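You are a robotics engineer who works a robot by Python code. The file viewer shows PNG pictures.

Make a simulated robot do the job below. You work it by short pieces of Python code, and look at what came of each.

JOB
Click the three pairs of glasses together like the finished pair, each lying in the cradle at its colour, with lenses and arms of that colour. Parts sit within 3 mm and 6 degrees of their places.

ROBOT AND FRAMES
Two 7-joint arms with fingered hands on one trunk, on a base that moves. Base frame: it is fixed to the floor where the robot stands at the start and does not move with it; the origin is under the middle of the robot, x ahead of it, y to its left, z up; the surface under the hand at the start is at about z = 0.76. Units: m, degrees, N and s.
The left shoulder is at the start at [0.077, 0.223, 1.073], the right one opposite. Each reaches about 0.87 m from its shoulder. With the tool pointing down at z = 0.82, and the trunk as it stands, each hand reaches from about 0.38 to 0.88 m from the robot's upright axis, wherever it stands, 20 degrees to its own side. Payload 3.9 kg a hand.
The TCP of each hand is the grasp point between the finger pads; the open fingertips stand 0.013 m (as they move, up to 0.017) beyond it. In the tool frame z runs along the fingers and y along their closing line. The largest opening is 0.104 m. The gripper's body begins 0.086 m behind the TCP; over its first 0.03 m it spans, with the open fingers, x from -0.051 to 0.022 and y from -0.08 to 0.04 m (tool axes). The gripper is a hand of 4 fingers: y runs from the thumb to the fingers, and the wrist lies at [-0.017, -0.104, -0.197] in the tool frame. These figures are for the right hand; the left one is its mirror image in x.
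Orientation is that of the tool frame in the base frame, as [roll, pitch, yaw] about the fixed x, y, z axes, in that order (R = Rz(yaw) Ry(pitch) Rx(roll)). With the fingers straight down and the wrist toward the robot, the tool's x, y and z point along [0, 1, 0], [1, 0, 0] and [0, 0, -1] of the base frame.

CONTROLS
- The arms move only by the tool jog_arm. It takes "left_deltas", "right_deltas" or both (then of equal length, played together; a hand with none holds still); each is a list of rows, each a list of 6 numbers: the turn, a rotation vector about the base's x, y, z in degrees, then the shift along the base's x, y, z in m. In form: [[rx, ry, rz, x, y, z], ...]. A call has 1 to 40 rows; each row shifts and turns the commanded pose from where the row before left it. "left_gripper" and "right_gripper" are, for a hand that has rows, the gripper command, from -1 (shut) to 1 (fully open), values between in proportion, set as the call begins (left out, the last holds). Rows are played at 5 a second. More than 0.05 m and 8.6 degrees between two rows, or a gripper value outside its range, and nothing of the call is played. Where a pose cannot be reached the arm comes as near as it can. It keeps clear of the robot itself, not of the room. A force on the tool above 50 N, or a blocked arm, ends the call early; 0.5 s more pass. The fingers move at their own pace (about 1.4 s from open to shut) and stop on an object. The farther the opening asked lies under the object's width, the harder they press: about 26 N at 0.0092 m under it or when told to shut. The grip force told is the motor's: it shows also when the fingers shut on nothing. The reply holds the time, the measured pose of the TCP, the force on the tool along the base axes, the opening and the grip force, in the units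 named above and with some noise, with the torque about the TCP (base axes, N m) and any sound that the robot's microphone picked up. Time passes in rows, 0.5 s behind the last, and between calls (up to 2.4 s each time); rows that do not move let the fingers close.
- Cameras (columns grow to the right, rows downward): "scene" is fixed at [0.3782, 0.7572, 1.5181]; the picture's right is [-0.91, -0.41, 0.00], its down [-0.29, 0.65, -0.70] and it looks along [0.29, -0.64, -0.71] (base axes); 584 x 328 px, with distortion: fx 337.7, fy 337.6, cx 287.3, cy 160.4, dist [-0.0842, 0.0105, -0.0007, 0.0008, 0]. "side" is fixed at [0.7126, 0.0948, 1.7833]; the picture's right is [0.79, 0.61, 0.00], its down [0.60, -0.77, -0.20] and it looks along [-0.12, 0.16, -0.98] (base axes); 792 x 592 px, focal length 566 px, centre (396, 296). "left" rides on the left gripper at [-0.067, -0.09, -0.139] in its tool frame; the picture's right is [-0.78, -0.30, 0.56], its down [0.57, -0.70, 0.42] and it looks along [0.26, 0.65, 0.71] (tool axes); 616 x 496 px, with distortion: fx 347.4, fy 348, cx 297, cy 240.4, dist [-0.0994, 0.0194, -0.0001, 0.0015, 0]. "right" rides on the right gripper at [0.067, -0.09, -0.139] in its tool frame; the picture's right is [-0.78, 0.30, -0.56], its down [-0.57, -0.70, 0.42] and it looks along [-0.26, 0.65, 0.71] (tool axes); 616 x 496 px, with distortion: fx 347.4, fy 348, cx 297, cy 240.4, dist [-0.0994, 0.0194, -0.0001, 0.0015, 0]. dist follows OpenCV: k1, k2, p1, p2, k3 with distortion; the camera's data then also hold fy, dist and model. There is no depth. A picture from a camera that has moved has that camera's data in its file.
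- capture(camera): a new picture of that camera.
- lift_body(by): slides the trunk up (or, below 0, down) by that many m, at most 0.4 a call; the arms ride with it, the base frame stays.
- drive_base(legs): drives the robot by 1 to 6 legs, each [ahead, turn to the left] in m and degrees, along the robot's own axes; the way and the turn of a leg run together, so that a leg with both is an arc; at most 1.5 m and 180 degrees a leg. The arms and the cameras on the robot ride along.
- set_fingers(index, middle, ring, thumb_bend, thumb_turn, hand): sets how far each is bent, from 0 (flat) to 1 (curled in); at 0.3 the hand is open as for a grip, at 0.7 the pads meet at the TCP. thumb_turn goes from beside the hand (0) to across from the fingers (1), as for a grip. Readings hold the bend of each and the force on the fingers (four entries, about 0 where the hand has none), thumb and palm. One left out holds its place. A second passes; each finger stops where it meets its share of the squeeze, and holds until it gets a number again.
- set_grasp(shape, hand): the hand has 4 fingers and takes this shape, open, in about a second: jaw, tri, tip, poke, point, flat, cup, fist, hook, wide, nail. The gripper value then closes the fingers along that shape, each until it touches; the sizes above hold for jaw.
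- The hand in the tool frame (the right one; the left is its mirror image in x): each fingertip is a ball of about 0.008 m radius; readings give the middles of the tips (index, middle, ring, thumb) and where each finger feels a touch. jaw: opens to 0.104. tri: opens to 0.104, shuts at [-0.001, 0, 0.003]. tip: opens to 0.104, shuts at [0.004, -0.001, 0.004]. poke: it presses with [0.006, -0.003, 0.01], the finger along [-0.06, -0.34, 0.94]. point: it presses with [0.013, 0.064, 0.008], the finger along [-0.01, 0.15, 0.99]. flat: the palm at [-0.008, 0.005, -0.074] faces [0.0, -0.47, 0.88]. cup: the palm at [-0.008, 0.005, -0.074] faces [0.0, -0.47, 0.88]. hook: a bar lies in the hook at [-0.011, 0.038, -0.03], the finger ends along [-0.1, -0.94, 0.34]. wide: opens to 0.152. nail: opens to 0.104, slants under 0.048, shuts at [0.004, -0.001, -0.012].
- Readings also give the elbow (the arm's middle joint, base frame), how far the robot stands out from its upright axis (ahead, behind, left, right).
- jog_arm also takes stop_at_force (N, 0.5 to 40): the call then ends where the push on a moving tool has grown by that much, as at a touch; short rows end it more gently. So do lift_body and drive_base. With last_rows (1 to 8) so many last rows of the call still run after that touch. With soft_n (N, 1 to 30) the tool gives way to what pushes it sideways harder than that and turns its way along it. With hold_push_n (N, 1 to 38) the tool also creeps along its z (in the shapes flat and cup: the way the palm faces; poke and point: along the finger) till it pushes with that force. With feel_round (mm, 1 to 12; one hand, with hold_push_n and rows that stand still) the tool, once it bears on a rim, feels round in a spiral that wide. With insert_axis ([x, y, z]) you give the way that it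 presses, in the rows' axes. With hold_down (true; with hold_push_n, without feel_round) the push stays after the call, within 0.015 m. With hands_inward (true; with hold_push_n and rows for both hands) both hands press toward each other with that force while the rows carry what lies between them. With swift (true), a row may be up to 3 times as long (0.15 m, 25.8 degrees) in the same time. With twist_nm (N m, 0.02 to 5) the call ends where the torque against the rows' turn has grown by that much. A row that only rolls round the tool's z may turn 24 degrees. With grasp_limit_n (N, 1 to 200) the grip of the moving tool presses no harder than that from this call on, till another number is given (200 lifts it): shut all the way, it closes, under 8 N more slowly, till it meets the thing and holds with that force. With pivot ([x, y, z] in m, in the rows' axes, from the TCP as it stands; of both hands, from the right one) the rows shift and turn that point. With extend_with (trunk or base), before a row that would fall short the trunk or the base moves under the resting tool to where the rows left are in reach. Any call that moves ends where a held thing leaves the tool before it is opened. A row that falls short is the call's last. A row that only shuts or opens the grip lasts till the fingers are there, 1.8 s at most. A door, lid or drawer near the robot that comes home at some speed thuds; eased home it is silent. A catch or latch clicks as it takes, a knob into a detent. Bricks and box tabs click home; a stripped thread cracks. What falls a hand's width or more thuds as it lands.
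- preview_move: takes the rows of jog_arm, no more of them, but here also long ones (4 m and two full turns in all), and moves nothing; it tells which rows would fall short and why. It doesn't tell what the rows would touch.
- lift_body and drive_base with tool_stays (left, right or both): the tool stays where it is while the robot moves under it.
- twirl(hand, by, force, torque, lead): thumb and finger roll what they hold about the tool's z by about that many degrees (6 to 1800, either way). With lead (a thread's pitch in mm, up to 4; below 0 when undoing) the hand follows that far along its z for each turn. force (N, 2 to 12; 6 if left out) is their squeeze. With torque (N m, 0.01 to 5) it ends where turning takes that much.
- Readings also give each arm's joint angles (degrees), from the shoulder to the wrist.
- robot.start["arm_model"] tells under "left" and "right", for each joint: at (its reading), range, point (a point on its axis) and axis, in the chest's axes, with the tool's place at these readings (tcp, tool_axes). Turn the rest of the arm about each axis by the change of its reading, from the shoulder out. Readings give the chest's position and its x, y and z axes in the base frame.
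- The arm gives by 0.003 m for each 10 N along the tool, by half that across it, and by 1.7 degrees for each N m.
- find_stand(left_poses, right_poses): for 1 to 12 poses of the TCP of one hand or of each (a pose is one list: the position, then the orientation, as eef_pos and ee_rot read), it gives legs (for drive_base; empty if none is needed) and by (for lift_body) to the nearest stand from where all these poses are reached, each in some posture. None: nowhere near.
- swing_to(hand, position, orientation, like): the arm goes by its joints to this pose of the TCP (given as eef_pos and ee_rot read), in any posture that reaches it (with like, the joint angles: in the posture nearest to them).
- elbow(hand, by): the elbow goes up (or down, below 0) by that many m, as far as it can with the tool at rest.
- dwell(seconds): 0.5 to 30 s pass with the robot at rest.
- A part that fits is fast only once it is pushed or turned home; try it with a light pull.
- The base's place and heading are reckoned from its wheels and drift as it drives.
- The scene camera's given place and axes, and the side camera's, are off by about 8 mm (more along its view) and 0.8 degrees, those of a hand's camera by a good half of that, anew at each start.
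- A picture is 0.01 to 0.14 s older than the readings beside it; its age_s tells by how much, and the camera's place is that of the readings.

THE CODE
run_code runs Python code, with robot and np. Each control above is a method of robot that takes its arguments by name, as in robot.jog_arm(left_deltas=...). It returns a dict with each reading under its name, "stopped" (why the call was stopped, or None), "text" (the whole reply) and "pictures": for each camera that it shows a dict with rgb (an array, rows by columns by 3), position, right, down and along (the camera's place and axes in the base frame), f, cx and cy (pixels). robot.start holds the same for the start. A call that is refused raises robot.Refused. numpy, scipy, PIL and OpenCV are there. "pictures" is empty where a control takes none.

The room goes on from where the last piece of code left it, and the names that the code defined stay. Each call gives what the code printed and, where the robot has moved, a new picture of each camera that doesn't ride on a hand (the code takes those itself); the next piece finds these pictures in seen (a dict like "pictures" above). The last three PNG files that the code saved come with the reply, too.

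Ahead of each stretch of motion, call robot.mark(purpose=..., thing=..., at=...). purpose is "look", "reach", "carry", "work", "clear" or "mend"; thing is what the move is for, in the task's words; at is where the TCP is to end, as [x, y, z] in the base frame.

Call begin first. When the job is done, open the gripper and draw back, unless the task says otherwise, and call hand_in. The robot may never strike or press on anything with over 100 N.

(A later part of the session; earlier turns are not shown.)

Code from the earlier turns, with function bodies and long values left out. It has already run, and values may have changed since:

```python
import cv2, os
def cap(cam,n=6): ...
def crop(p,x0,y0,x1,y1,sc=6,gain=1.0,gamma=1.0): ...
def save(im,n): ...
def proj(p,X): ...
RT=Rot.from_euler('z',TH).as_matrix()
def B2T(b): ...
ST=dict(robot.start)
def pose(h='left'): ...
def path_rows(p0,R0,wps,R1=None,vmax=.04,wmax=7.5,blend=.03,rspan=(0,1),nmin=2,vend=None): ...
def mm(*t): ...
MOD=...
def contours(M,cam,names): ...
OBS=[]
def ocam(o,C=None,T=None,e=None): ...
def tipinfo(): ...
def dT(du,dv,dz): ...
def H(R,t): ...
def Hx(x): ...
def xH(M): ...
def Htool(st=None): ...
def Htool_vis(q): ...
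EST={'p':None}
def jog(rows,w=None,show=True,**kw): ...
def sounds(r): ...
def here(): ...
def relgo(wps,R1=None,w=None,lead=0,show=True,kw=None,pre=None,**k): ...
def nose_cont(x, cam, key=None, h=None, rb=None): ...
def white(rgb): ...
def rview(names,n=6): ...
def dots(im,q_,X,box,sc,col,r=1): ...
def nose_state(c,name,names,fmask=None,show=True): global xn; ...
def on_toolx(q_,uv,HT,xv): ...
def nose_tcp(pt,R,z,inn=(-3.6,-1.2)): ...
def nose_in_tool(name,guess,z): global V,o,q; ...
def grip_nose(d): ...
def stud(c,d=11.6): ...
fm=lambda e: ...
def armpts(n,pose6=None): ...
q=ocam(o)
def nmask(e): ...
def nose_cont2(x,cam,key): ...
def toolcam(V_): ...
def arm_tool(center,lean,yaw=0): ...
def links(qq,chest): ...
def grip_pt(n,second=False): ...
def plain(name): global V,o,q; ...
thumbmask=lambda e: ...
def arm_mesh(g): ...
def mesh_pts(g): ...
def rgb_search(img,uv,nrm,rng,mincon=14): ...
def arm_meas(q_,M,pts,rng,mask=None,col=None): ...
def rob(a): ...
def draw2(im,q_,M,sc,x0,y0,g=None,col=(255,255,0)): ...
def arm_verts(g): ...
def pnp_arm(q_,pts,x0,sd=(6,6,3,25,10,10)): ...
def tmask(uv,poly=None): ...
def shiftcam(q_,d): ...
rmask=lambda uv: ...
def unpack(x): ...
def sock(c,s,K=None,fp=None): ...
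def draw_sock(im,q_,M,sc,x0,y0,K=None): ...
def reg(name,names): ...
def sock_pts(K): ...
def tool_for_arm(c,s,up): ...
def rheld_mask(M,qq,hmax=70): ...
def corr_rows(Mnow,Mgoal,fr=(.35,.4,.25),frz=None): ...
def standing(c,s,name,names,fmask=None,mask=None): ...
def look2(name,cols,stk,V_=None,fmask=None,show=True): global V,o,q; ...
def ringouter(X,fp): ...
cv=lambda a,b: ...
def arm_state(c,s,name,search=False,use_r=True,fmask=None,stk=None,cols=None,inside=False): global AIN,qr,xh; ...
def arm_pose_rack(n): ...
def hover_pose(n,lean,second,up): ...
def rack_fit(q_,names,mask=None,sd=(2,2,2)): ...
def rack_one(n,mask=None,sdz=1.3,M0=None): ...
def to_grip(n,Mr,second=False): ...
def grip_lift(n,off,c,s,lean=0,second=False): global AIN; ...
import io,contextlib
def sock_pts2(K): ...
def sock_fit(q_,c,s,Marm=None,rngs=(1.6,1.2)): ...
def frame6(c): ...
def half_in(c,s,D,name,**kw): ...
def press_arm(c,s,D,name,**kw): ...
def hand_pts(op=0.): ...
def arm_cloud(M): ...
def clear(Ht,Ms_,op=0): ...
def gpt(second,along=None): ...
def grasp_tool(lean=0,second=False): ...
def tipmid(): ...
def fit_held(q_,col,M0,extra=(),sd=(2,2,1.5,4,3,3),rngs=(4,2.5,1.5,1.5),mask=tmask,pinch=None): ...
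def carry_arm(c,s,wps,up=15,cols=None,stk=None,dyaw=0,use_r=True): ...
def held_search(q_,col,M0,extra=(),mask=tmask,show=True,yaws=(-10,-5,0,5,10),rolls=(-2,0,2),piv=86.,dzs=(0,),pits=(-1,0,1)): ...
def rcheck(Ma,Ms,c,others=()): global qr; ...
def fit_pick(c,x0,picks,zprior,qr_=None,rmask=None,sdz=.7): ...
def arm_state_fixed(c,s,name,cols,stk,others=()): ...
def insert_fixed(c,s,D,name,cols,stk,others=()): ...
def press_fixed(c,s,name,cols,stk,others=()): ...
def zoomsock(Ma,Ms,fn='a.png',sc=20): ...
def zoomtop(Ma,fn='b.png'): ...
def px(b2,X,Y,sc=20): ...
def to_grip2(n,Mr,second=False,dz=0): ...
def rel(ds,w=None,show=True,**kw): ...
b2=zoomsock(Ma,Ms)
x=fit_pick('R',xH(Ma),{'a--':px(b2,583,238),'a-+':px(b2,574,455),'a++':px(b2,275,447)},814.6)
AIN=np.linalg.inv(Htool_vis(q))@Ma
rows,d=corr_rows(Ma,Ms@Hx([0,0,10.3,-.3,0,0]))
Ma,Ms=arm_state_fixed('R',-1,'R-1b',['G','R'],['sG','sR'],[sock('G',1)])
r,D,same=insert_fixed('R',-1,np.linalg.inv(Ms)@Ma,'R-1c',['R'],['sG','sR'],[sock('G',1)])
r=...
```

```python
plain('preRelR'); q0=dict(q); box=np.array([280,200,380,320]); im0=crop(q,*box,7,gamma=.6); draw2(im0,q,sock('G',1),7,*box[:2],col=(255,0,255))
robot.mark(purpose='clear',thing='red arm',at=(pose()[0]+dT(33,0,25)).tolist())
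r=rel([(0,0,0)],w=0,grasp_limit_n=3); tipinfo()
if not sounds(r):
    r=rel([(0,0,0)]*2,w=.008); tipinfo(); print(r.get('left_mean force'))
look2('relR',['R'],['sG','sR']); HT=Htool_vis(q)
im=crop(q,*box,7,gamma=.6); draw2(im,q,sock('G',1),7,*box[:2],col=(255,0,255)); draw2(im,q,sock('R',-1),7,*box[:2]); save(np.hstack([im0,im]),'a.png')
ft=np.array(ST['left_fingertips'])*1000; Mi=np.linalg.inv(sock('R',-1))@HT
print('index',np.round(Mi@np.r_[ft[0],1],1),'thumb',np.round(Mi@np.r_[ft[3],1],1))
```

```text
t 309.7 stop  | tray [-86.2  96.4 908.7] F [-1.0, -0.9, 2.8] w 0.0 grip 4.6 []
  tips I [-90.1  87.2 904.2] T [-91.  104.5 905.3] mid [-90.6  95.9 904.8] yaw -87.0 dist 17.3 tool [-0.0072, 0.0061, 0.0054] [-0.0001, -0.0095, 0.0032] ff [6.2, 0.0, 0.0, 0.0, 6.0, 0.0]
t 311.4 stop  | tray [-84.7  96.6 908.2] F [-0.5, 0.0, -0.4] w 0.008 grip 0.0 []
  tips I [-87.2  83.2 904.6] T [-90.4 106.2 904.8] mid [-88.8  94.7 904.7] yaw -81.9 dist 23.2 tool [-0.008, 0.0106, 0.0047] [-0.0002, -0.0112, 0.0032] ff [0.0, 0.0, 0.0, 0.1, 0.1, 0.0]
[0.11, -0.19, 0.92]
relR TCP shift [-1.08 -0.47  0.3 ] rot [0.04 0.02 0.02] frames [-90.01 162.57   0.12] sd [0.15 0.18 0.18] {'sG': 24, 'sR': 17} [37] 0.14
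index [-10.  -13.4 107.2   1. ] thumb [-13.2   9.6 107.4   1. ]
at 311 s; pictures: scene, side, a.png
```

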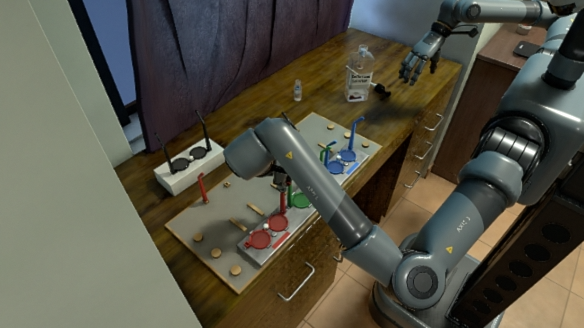

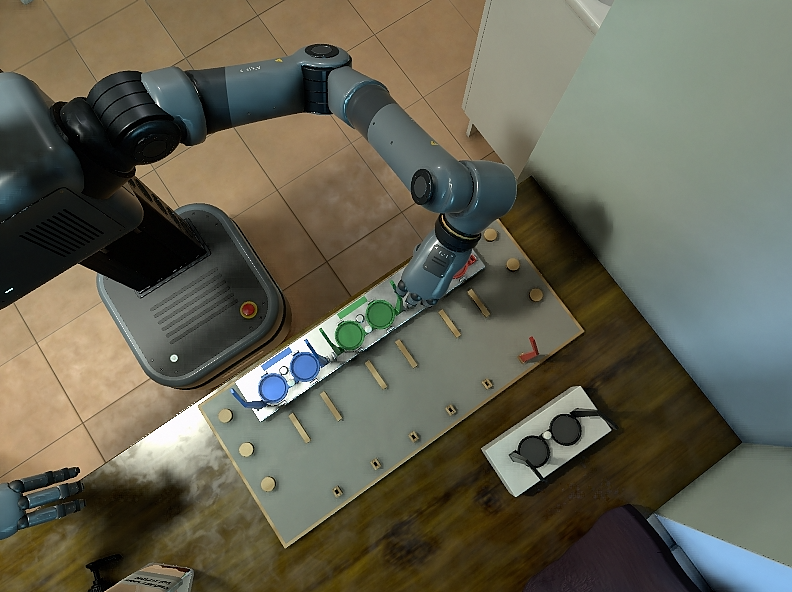

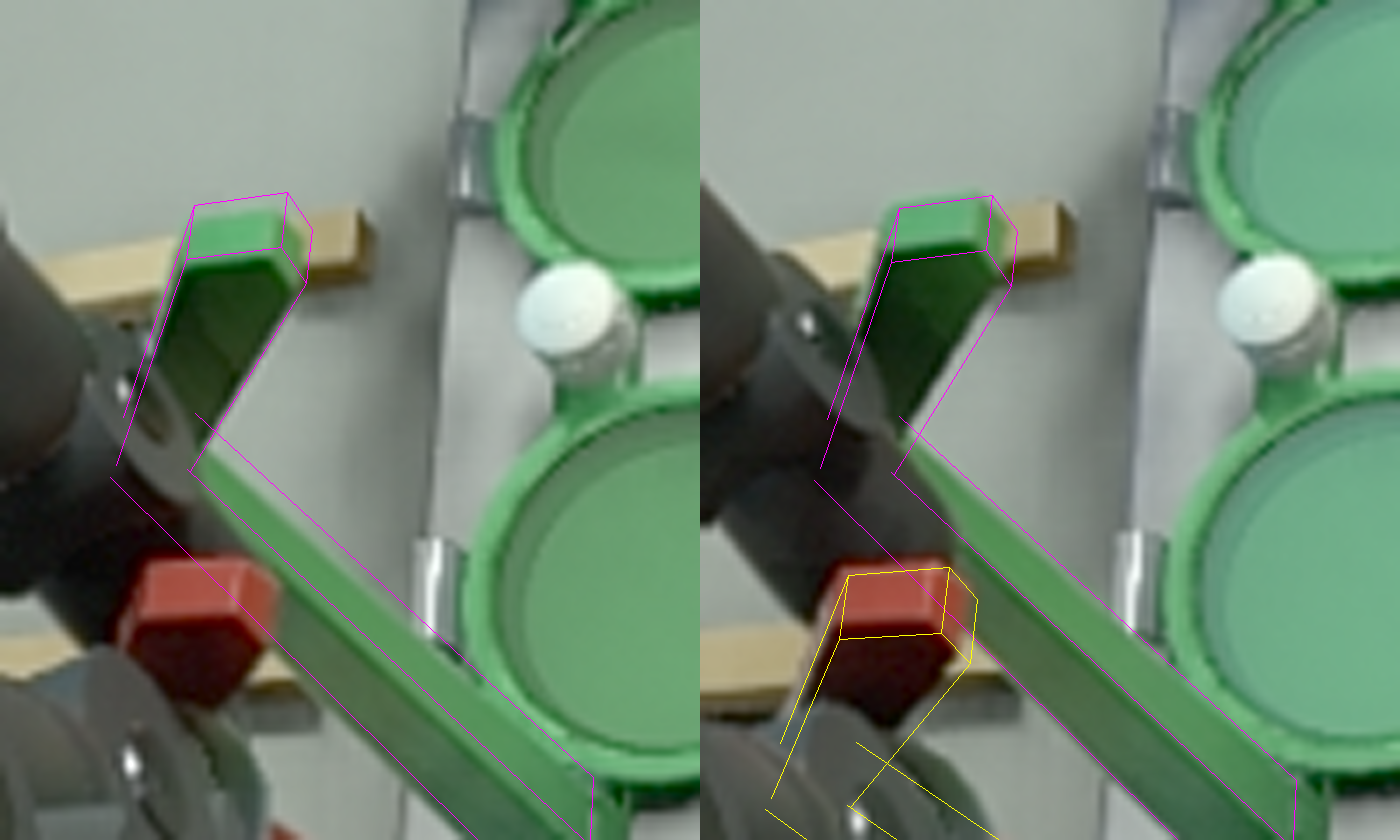

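```python
r=rel([(3,.5,2),(6,0,5),(10,0,8),(14,0,10)]); tipinfo()
look2('leftR-1',['R'],['sG','sR'])
box=np.array([300,210,450,400]); im=crop(q,*box,5.5,gamma=.6); draw2(im,q,sock('G',1),5.5,*box[:2],col=(255,0,255)); draw2(im,q,sock('R',-1),5.5,*box[:2]); save(im,'a.png')
PIVZ=86; YOFF=.18
for lean in (18,22,25,28):
    tp,tR=hover_pose('R1',lean,False,36)
    p,R=here(); wps=[mm(0,125,938),mm(85,185,933),tp+dT(0,0,18),tp]
    rows=path_rows(p,R,wps,tR,vmax=.035,blend=.03)+[[0,0,0,0,0,-.036]]
    pv=robot.preview_move(left_deltas=[list(map(float,a)) for a in rows]); print(lean,np.round(B2T(tp)*1000),len(rows),pv['text'][:300])
    Ht=arm_pose_rack('R1')@grasp_tool(lean,False); w_=(Ht@[17,-104,-197,1])[:3]; print('  wrist',np.round(w_),'dist',np.round(np.linalg.norm(w_-[-455,-112,1075])),np.round(np.linalg.norm(w_+[0,0,54]-[-455,-112,1075])))
    Ht=sock('R',1)@grasp_tool(lean,False); w_=(Ht@[17,-104,-197,1])[:3]; print('  wrist at socket',np.round(w_),'cam',np.round((Ht@[-67,-90,-139,1])[:3]))
```

```text
t 312.7 stop  | tray [-53.6  96.5 932.4] F [0.1, -0.3, 0.2] w 0.0077 grip 0.1 []
  tips I [-56.1  83.1 928.8] T [-59.3 106.1 929. ] mid [-57.7  94.6 928.9] yaw -82.0 dist 23.2 tool [-0.008, 0.0106, 0.0047] [-0.0002, -0.0112, 0.0032] ff [0.1, 0.0, 0.0, 0.0, 0.1, 0.0]
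leftR-1 TCP shift [ 0.41 -0.75  0.31] rot [ 0.09 -0.04 -0.04] frames [-90.24 162.64  -0.03] sd [0.15 0.18 0.18] {'sG': 24, 'sR': 16} [35] 0.14
18 [121. 200. 908.] 10 left hand would fall short: row 8 (row 8: the arm is stretched; short by 0.008 m and 1.0 degrees; no clear posture reaches the last pose from here; it does with the base 0.1 m ahead and 0.0 to the left; it does with the tool turned by [23.0, -16.0, 10.0] degrees about the base axes; with extend_with
  wrist [  29.  326. 1033.] dist 654.0 653.0
  wrist at socket [-172.  353. 1052.] cam [-218.  292.  982.]
22 [120. 200. 908.] 10 every row is in reach
left fingertips at the last pose, as now bent (base frame): [[0.834, 0.299, 0.868], [0.834, 0.328, 0.915], [0.849, 0.338, 0.926], [0.839, 0.322, 0.864]]
  wrist [  18.  326. 1026.] dist 647.0 645.0
  wrist at socket [-184.  353. 1045.] cam [-224.  292.  972.]
25 [120. 200. 908.] 10 every row is in reach
left fingertips at the last pose, as now bent (base frame): [[0.834, 0.299, 0.868], [0.831, 0.329, 0.914], [0.845, 0.339, 0.926], [0.839, 0.322, 0.864]]
  wrist [  10.  327. 1020.] dist 641.0 639.0
  wrist at socket [-192.  353. 1039.] cam [-228.  292.  964.]
28 [119. 200. 908.] 10 every row is in reach
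left fingertips at the last pose, as now bent (base frame): [[0.834, 0.299, 0.868], [0.829, 0.33, 0.914], [0.842, 0.34, 0.926], [0.839, 0.322, 0.864]]
  wrist [   2.  327. 1014.] dist 636.0 633.0
  wrist at socket [-200.  353. 1033.] cam [-232.  292.  956.]
at 313 s; pictures: scene, side, a.png
```

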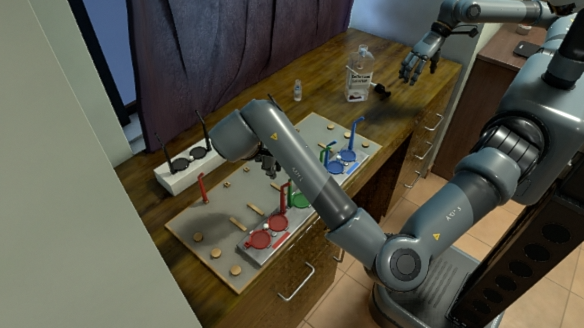

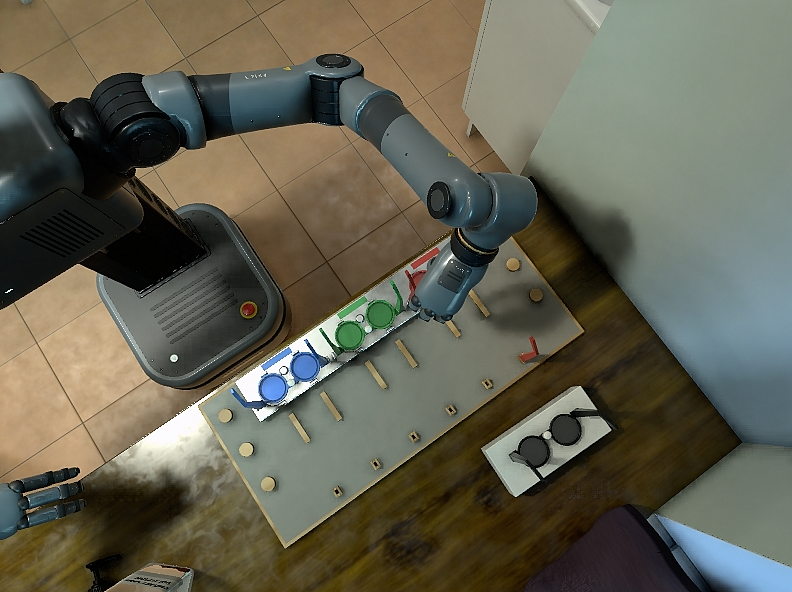

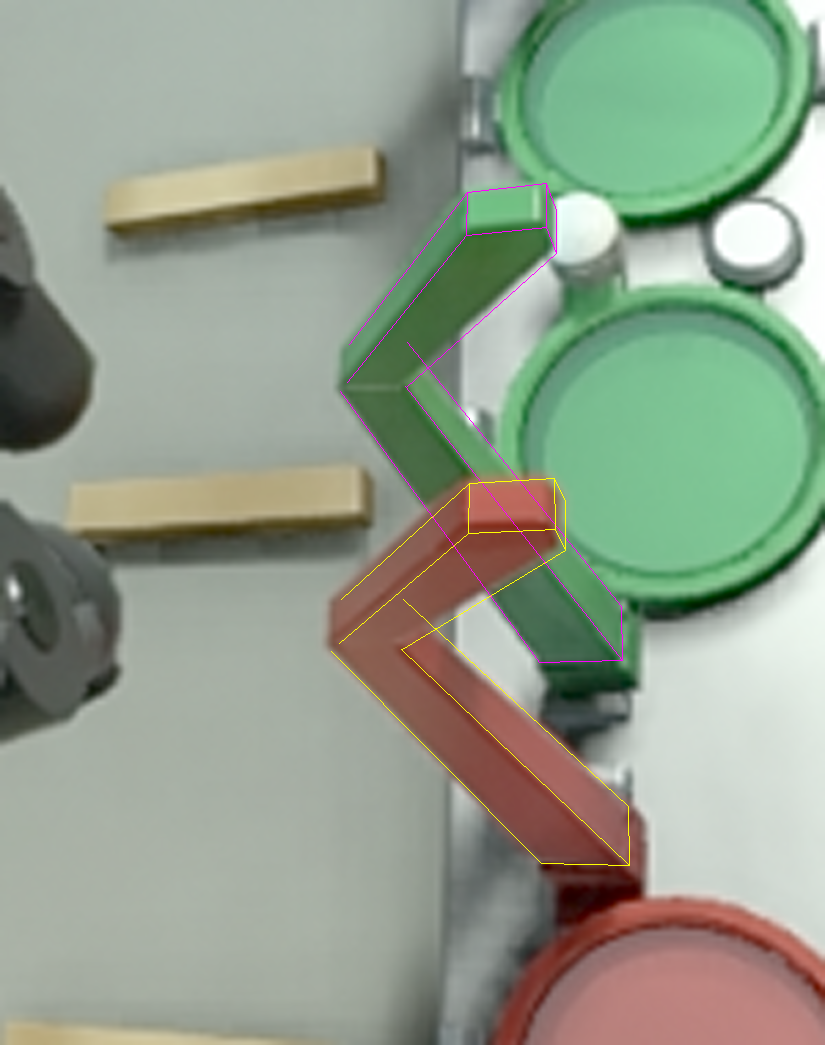

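```python
qs=ocam(OBS[0]); ps=cap('side',4); qs=dict(qs); qs['rgb']=ps['rgb']
HT=Htool(); w_=(HT@[17,-104,-197,1])[:3]; print('wrist',np.round(w_))
im=crop(qs,380,90,660,350,4,gamma=.8)
def pl(P,col,r=4):
    for uv in proj(qs,np.atleast_2d(P)):
        cv2.circle(im,(int((uv[0]-380+.5)*4),int((uv[1]-90+.5)*4)),r,col,-1)
pl(w_,(255,0,0))
t=np.linspace(0,2*np.pi,60)
for R_,col in ((50,(255,255,0)),(65,(0,255,0)),(76,(0,255,255))): pl(w_+np.c_[R_*np.cos(t),R_*np.sin(t),0*t],col,1)
pl(np.c_[np.linspace(-250,300,56),np.full(56,429),np.full(56,760)],(255,0,255),2)
pl(np.c_[np.linspace(-250,300,56),np.full(56,429),np.full(56,1050)],(255,128,0),2)
save(im,'a.png')
```

```text
wrist [ -71.  210. 1124.]
at 313 s; pictures: a.png
```

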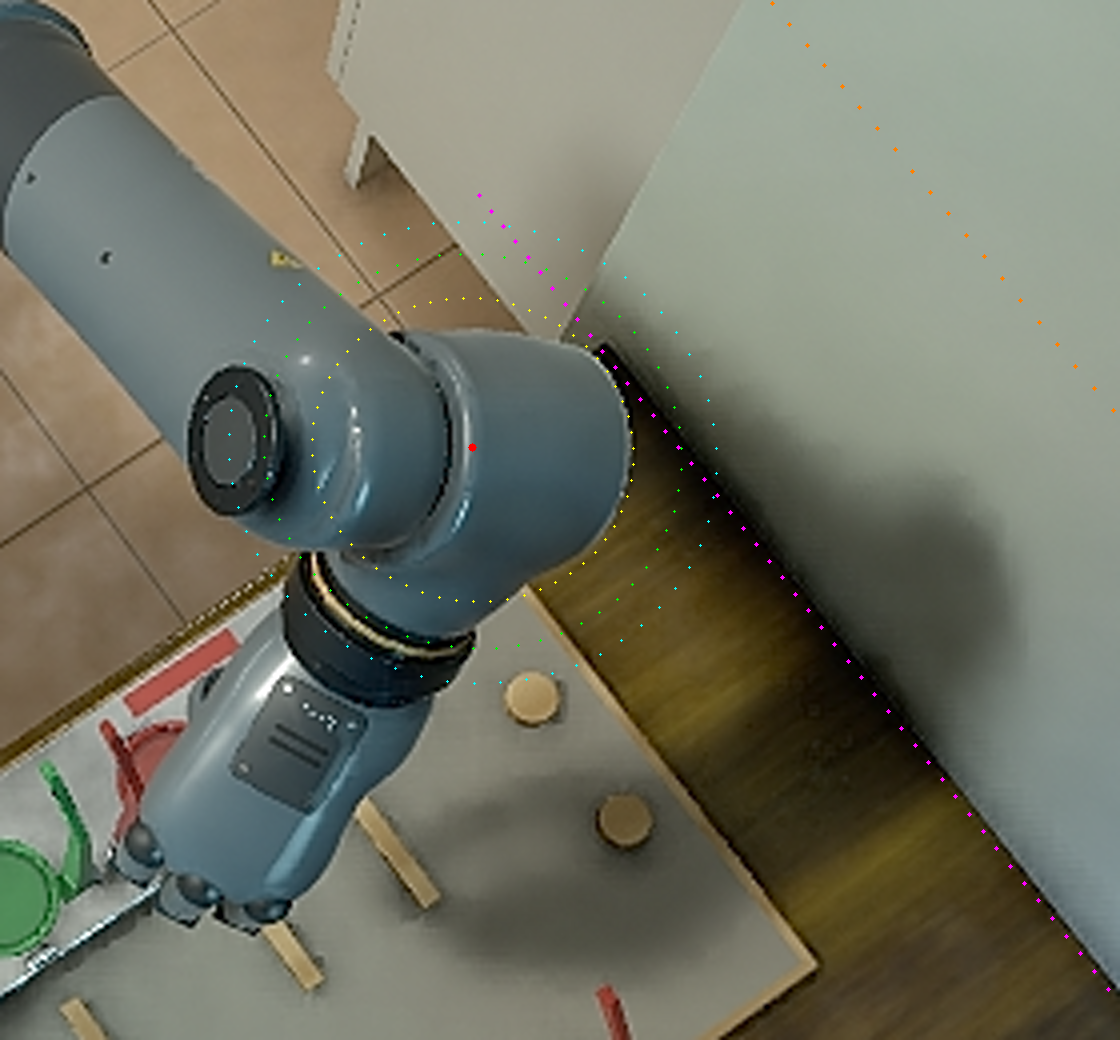

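```python
tp,tR=hover_pose('R1',25,False,36); wps=[mm(0,125,938),mm(85,185,933),tp+dT(0,0,18),tp]
robot.mark(purpose='reach',thing='red arm',at=(tp+dT(0,0,-36)).tolist())
r=relgo(wps,tR,w=.02,vmax=.035,blend=.03,kw=dict(grasp_limit_n=10)); print('elbow',np.round(B2T(ST['left_elbow'])*1000))
plain('overR1'); Mr=rack_one('R1')
```

```text
t 314.9 stop  | tray [121.  202.4 904.5] F [-0.1, 0.4, -0.3] w 0.0196 grip 0.3 []
  miss [ 1.3  2.  -3.4] rows 9 joints [52.0, 58.8, 4.4, 35.4, 92.4, -90.3, -94.6]
elbow [-255.  102. 1038.]
R1 [118.4  200.98 778.43   0.91   0.57   0.64] shift [-0.38  1.52 -0.23] score 61.9 74 0.13
at 315 s; pictures: scene, side, a.png
```

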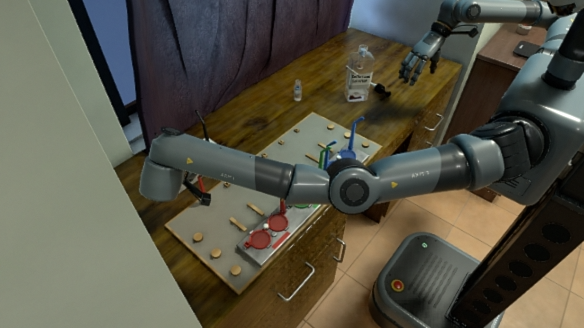

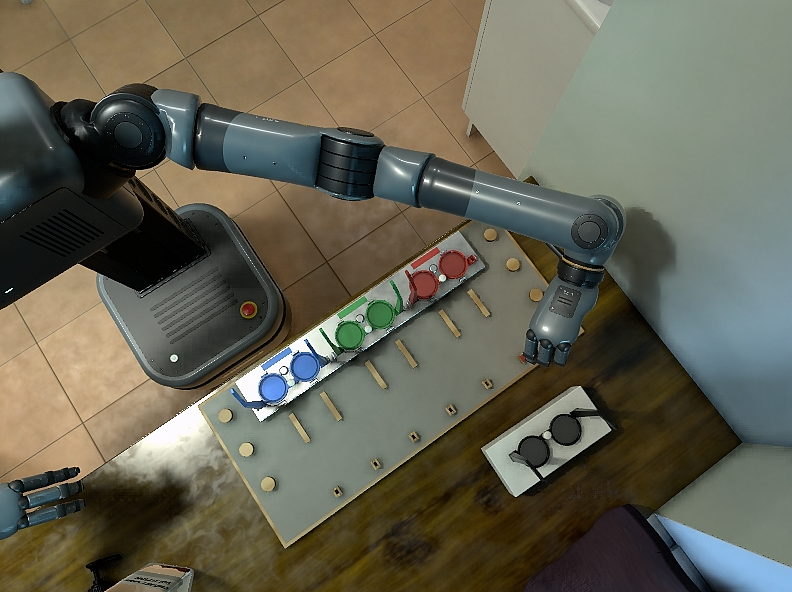

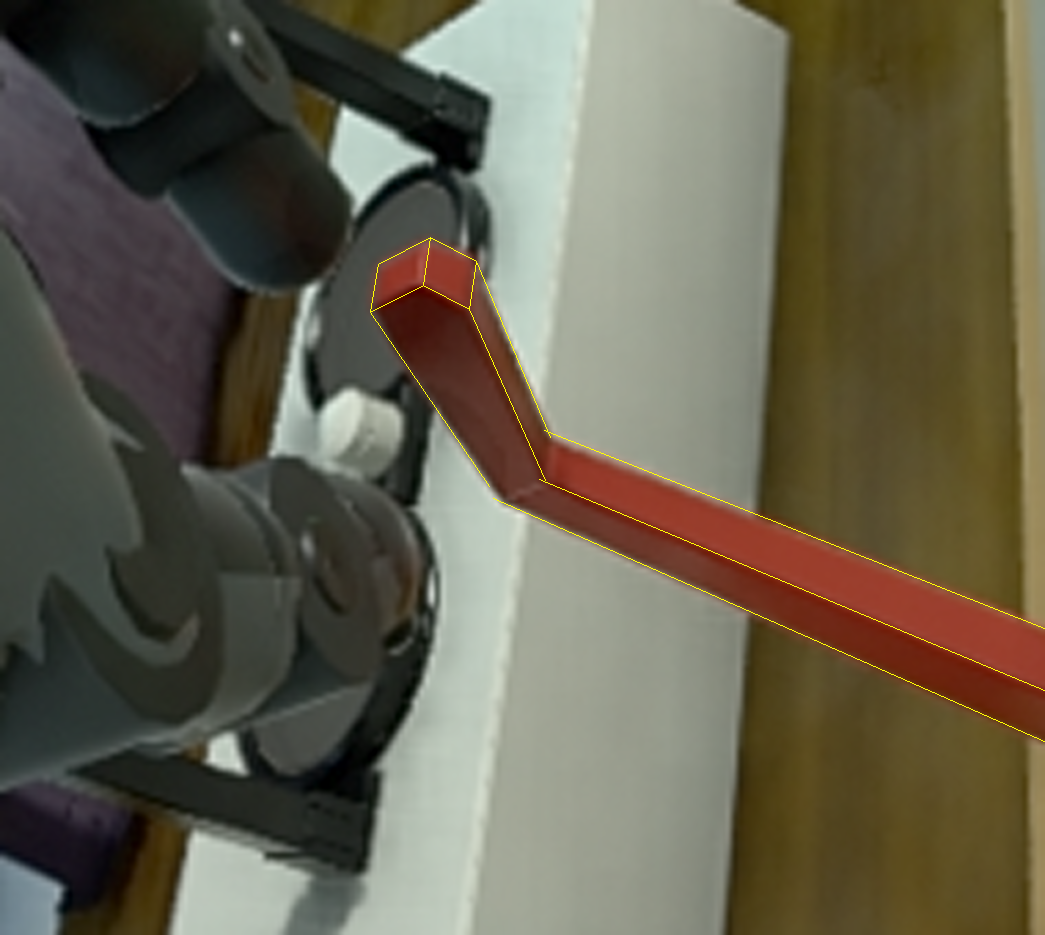

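```python
Mr,off=to_grip2('R1',Mr,False,0)
box=np.array([270,225,480,400]); im=crop(q,*box,5,gamma=.75); draw2(im,q,Mr,5,*box[:2]); save(im,'a.png')
```

```text
to grip [ -1.3  -1.4 -33.1]
t 316.3 stop  | tray [117.5 199.5 873.3] F [-0.5, -0.7, -0.7] w 0.0196 grip 0.1 []
R1 [117.88 199.93 778.75   1.54   1.32   0.8 ] shift [-0.91  0.47  0.08] score 54.2 70 0.19
grip point - pinch [ 2.8   0.32 -1.58]
at 316 s; pictures: scene, side, a.png
```

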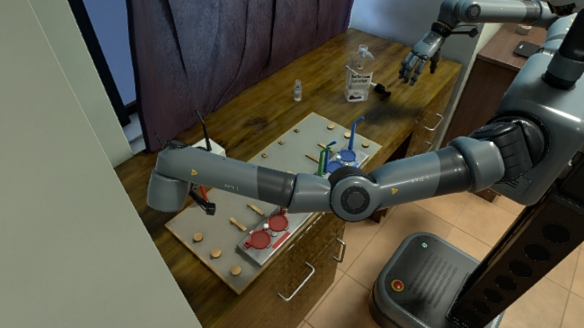

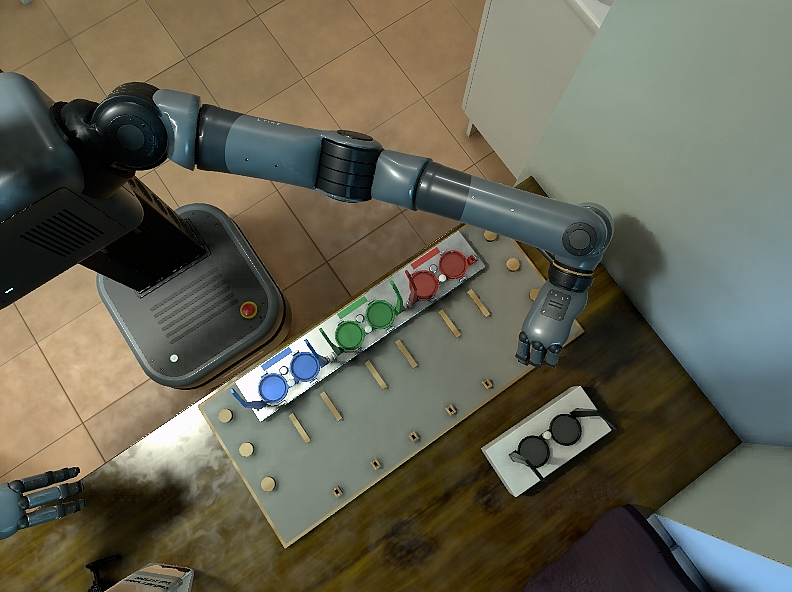

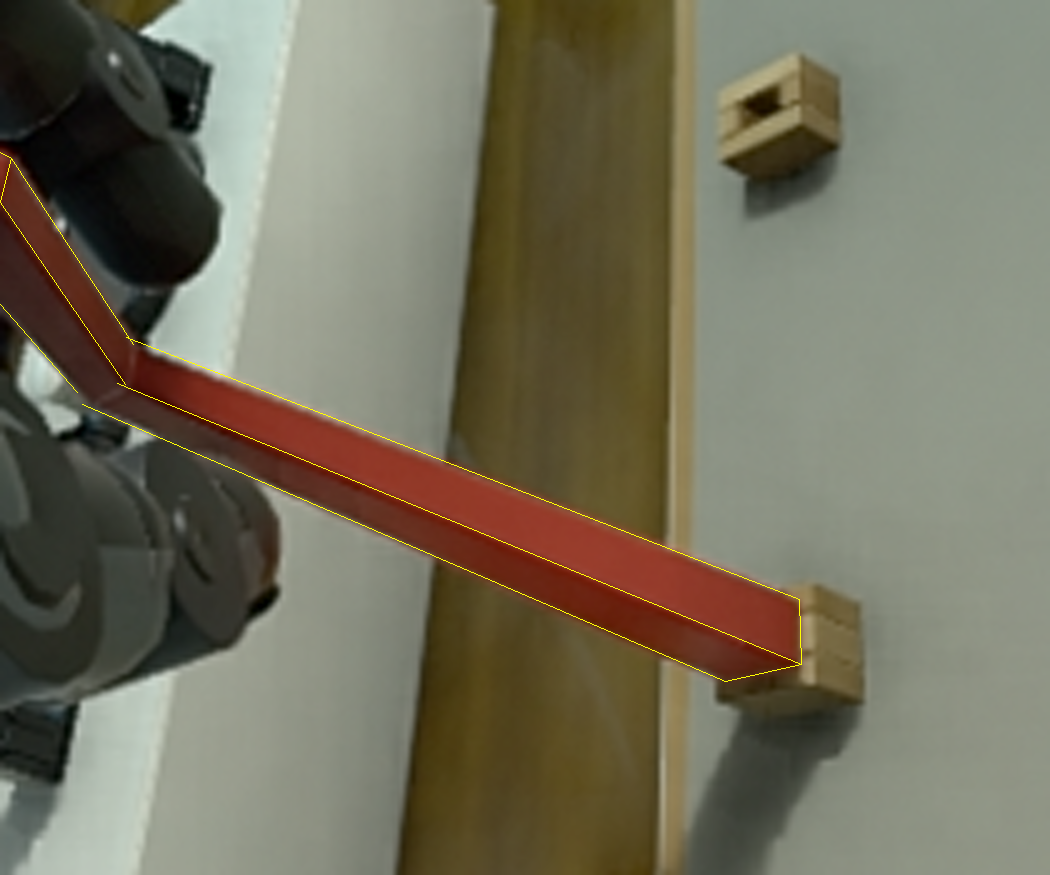

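```python
ZS=[]
ok=grip_lift('R1',np.array([3.1,.3,-1.2]),'R',1,25,False); ZG=ZS[1]; print('shoulder z by kinematics',778.66+ZS[-1]-ZG)
box=np.array([245,225,465,400]); im=crop(q,*box,5,gamma=.75); draw2(im,q,Htool()@AIN,5,*box[:2]); save(im,'a.png')
```

```text
t 316.8 stop  | tray [121.6 200.8 871.9] F [-0.8, -0.5, -0.1] w 0.0196 grip 0.1 []
t 318.5 stop  | tray [121.4 201.  872.1] F [0.0, 0.2, -0.3] w 0.0018 grip 9.5 []
  tips I [119.1 192.6 868.2] T [119.2 209.6 868. ] mid [119.2 201.1 868.1] yaw -90.3 dist 17.0 tool [-0.007, 0.0053, 0.0037] [0.0009, -0.0096, 0.0015] ff [8.1, 0.0, 0.0, 0.0, 8.0, 0.0]
t 319.7 stop  | tray [121.2 199.4 897.4] F [-0.1, -0.4, -0.7] w 0.0016 grip 9.9 []
  tips I [119.  191.  893.5] T [119.1 208.  893.3] mid [119.  199.5 893.4] yaw -90.3 dist 17.0 tool [-0.007, 0.0053, 0.0037] [0.0009, -0.0096, 0.0015] ff [8.2, 0.1, 0.0, 0.0, 8.3, 0.0]
scores [57.4, 56.9, 51.2, 50.6] yaw/pitch [[-3.7, 1.1], [-3.7, 1.0], [-3.7, 0.7], [-3.8, 0.6]]
held [118.36 200.82 806.35  -3.72   1.26   1.11] sd [0.27 0.14 0.29 0.37 0.24 0.11] [63] 0.31 pinch [-1.1  0.4 87.1]
pinch in arm frame [ 0.74 -0.66 85.11]
shoulder z by kinematics 803.9599999999999
at 320 s; pictures: scene, side, a.png
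```

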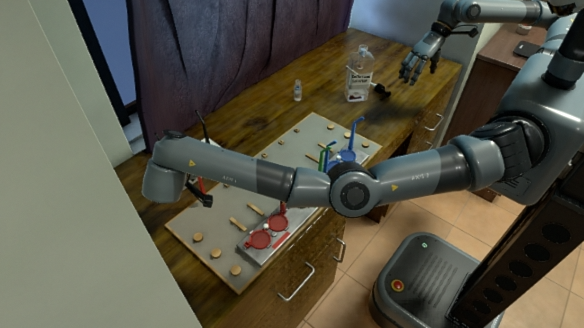

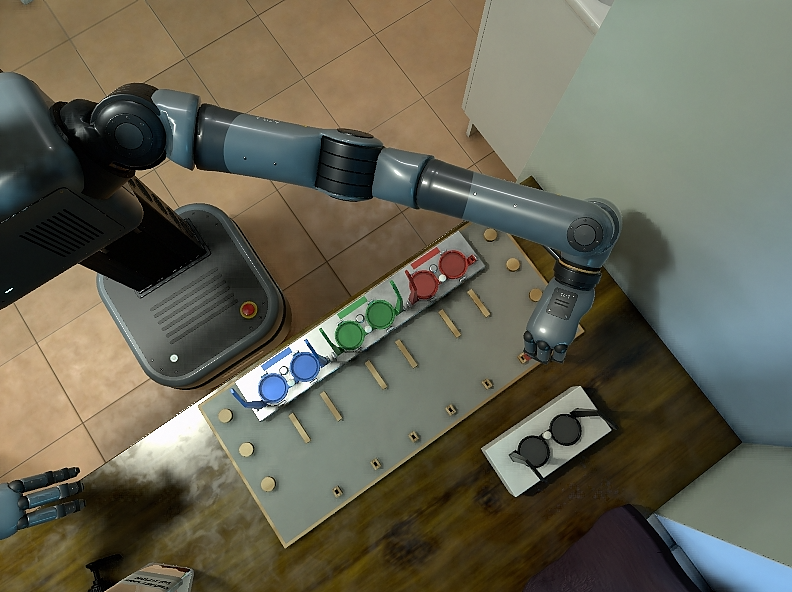

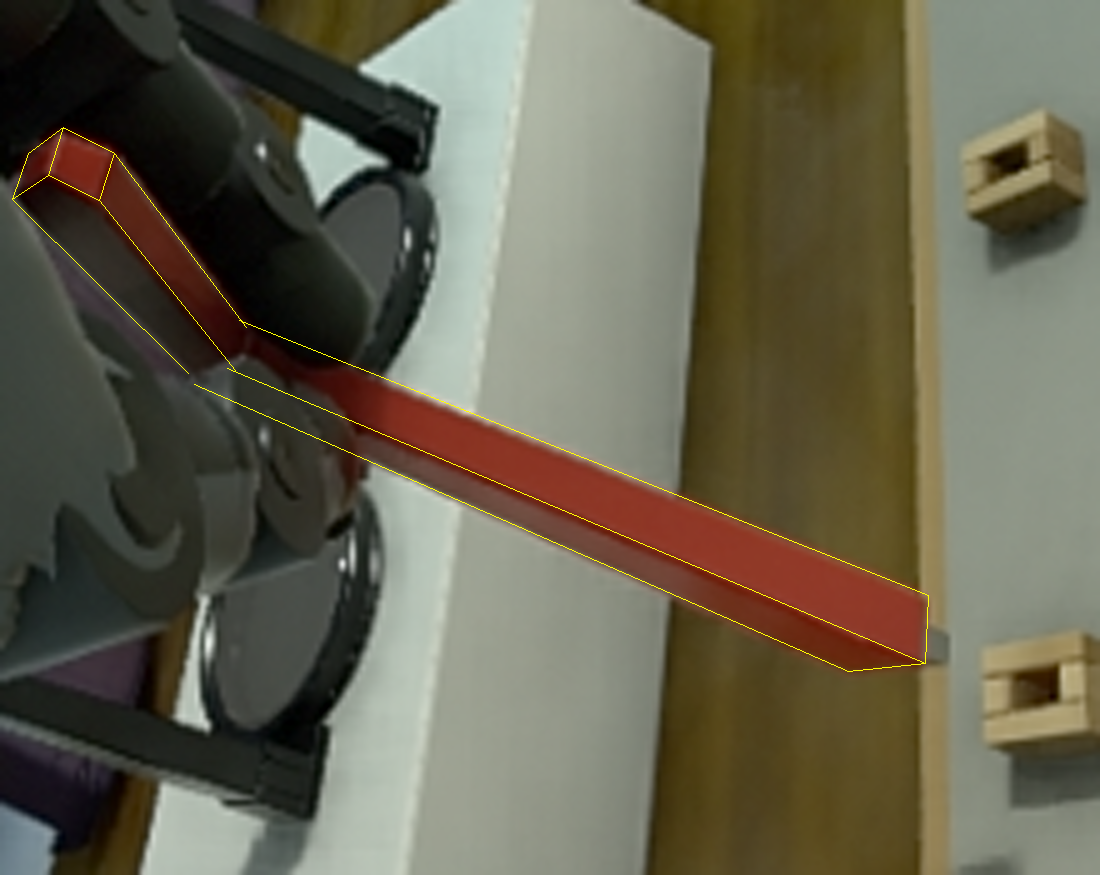

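```python
x=xH(Htool()@AIN)
with contextlib.redirect_stdout(io.StringIO()):
    x2,ms=fit_held(q,'R',Hx(np.r_[x[0]+1.6,x[1]-.9,804.3,x[3:]]),sd=(3,3,.15,4,2,3),rngs=(2,1.3,1.3))
print(np.round(x,2),np.round(x2,2)); AINalt=np.linalg.inv(Htool())@Hx(x2)
Ht=sock('R',1)@Hx([0,0,15,-3,0,0])@np.linalg.inv(AINalt); print('tcp',np.round(Ht[:3,3],1),'wrist',np.round((Ht@[17,-104,-197,1])[:3]))
tp,tR=mm(*Ht[:3,3]),RT@Ht[:3,:3]
rows=path_rows(*pose(),[mm(85,203,910),mm(-30,222,911),tp],tR,vmax=.028,rspan=(.1,.8))+[[0,0,0,0,0,-.02]]
pv=robot.preview_move(left_deltas=[list(map(float,a)) for a in rows]); print(len(rows),pv['text'][:300])
dH=Ht@np.linalg.inv(Htool()); qq=dict(q); qq['position']=dH[:3,:3]@q['position']+dH[:3,3]
for k in ('right','down','along'): qq[k]=dH[:3,:3]@q[k]
for nme,(X,_) in contours(MOD,qq['position'],['sR','sG','sB']).items():
    uv=proj(qq,X); print(nme,np.round(uv.min(0)),np.round(uv.max(0)))
print('socket',proj(qq,sock('R',1)[:3,3]))
qr,o2=rview(['sB','sG','sR','cG','cB']); print('right cam',proj(qr,sock('R',1)[:3,3]),proj(qr,sock('R',1)[:3,3]+[0,0,40]))
```

```text
[118.36 200.82 806.35  -3.72   1.26   1.11] [119.87 200.1  804.49  -3.03   1.26   0.95]
tcp [-79.2 230.  905.6] wrist [-192.  359. 1049.]
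11 every row is in reach
left fingertips at the last pose, as now bent (base frame): [[0.653, 0.391, 0.88], [0.646, 0.418, 0.937], [0.66, 0.427, 0.949], [0.658, 0.406, 0.88]]
sR [499. 208.] [528. 290.]
sG [474.  79.] [492. 121.]
sB [458.   9.] [471.  36.]
socket [[439.0314 358.2722]]
right cam [[310.937  -1.874]] [[321.5995 -18.4033]]
at 320 s; pictures: scene, side
```

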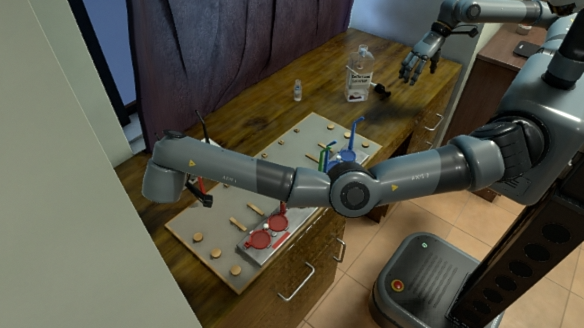

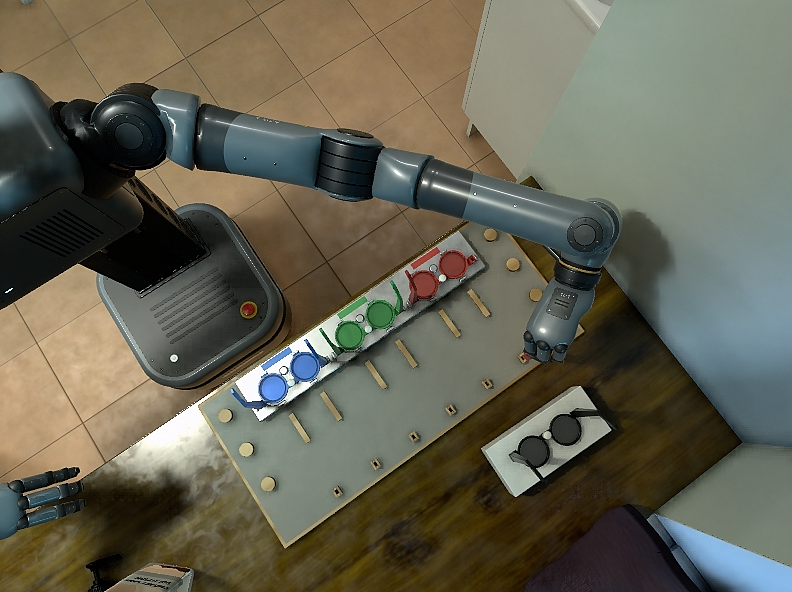

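```python
AIN=AINalt.copy(); EST['p']=pose()[0]
robot.mark(purpose='carry',thing='red arm',at=(tp+dT(0,0,-5)).tolist())
r=relgo([mm(85,203,910),mm(-30,222,911),tp],tR,vmax=.028,rspan=(.1,.8)); tipinfo(); print('elbow',np.round(B2T(ST['left_elbow'])*1000))
look2('overR+1',['R'],['sR','sG'])
M0=Htool_vis(q)@AIN; print('predicted',np.round(xH(M0),2))
x,ms=held_search(q,'R',M0,piv=86,yaws=(-4,0,4,8))
dl,n=sock_fit(q,'R',1,Hx(x)); print(dl,n); Ms=H(np.eye(3),[*(dl*.9),0])@sock('R',1)
box=np.array([245,225,465,400]); im=crop(q,*box,5,gamma=.75); draw2(im,q,Hx(x),5,*box[:2]); draw_sock(im,q,Ms,5,*box[:2]); save(im,'b.png')
b2=zoomsock(Hx(x),Ms); print(b2,np.round(xH(np.linalg.inv(Ms)@Hx(x)),2))
```

```text
t 322.1 stop  | tray [-80.  232.2 905.3] F [-0.2, -1.1, -1.8] w 0.0015 grip 10.4 []
  miss [-0.7  2.2 -0.3] rows 10 joints [-6.0, 60.7, 42.4, 85.1, 111.0, -93.0, -82.1]
  tips I [-82.1 223.7 901.5] T [-82.  240.7 901. ] mid [-82.  232.2 901.3] yaw -90.1 dist 17.0 tool [-0.007, 0.0053, 0.0037] [0.0009, -0.0096, 0.0015] ff [8.7, 0.0, 0.1, 0.0, 8.6, 0.0]
elbow [-458.  151.  952.]
overR+1 TCP shift [-0.52 -1.39  1.14] rot [ 0.14 -0.01 -0.1 ] frames [-90.24 162.46   0.02] sd [0.14 0.18 0.16] {'sR': 24, 'sG': 24} [43] 0.08
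predicted [-79.8  229.68 813.52  -2.85  -0.05  -0.14]
scores [50.3, 49.8, 49.6, 49.5] yaw/pitch [[-4.6, -0.8], [-4.5, -0.6], [-4.5, -0.6], [-4.5, -0.7]]
held [-81.91 230.43 815.84  -4.72  -0.83  -0.23] sd [0.3  0.16 0.33 0.37 0.24 0.12] [55] 0.26 pinch [ 0.6  0.  86.6]
[0.0213 0.1341] 30
[414 333 459 378] [-3.27  1.38 18.14 -4.74 -0.83 -0.23]
at 322 s; pictures: scene, side, b.png, a.png
```

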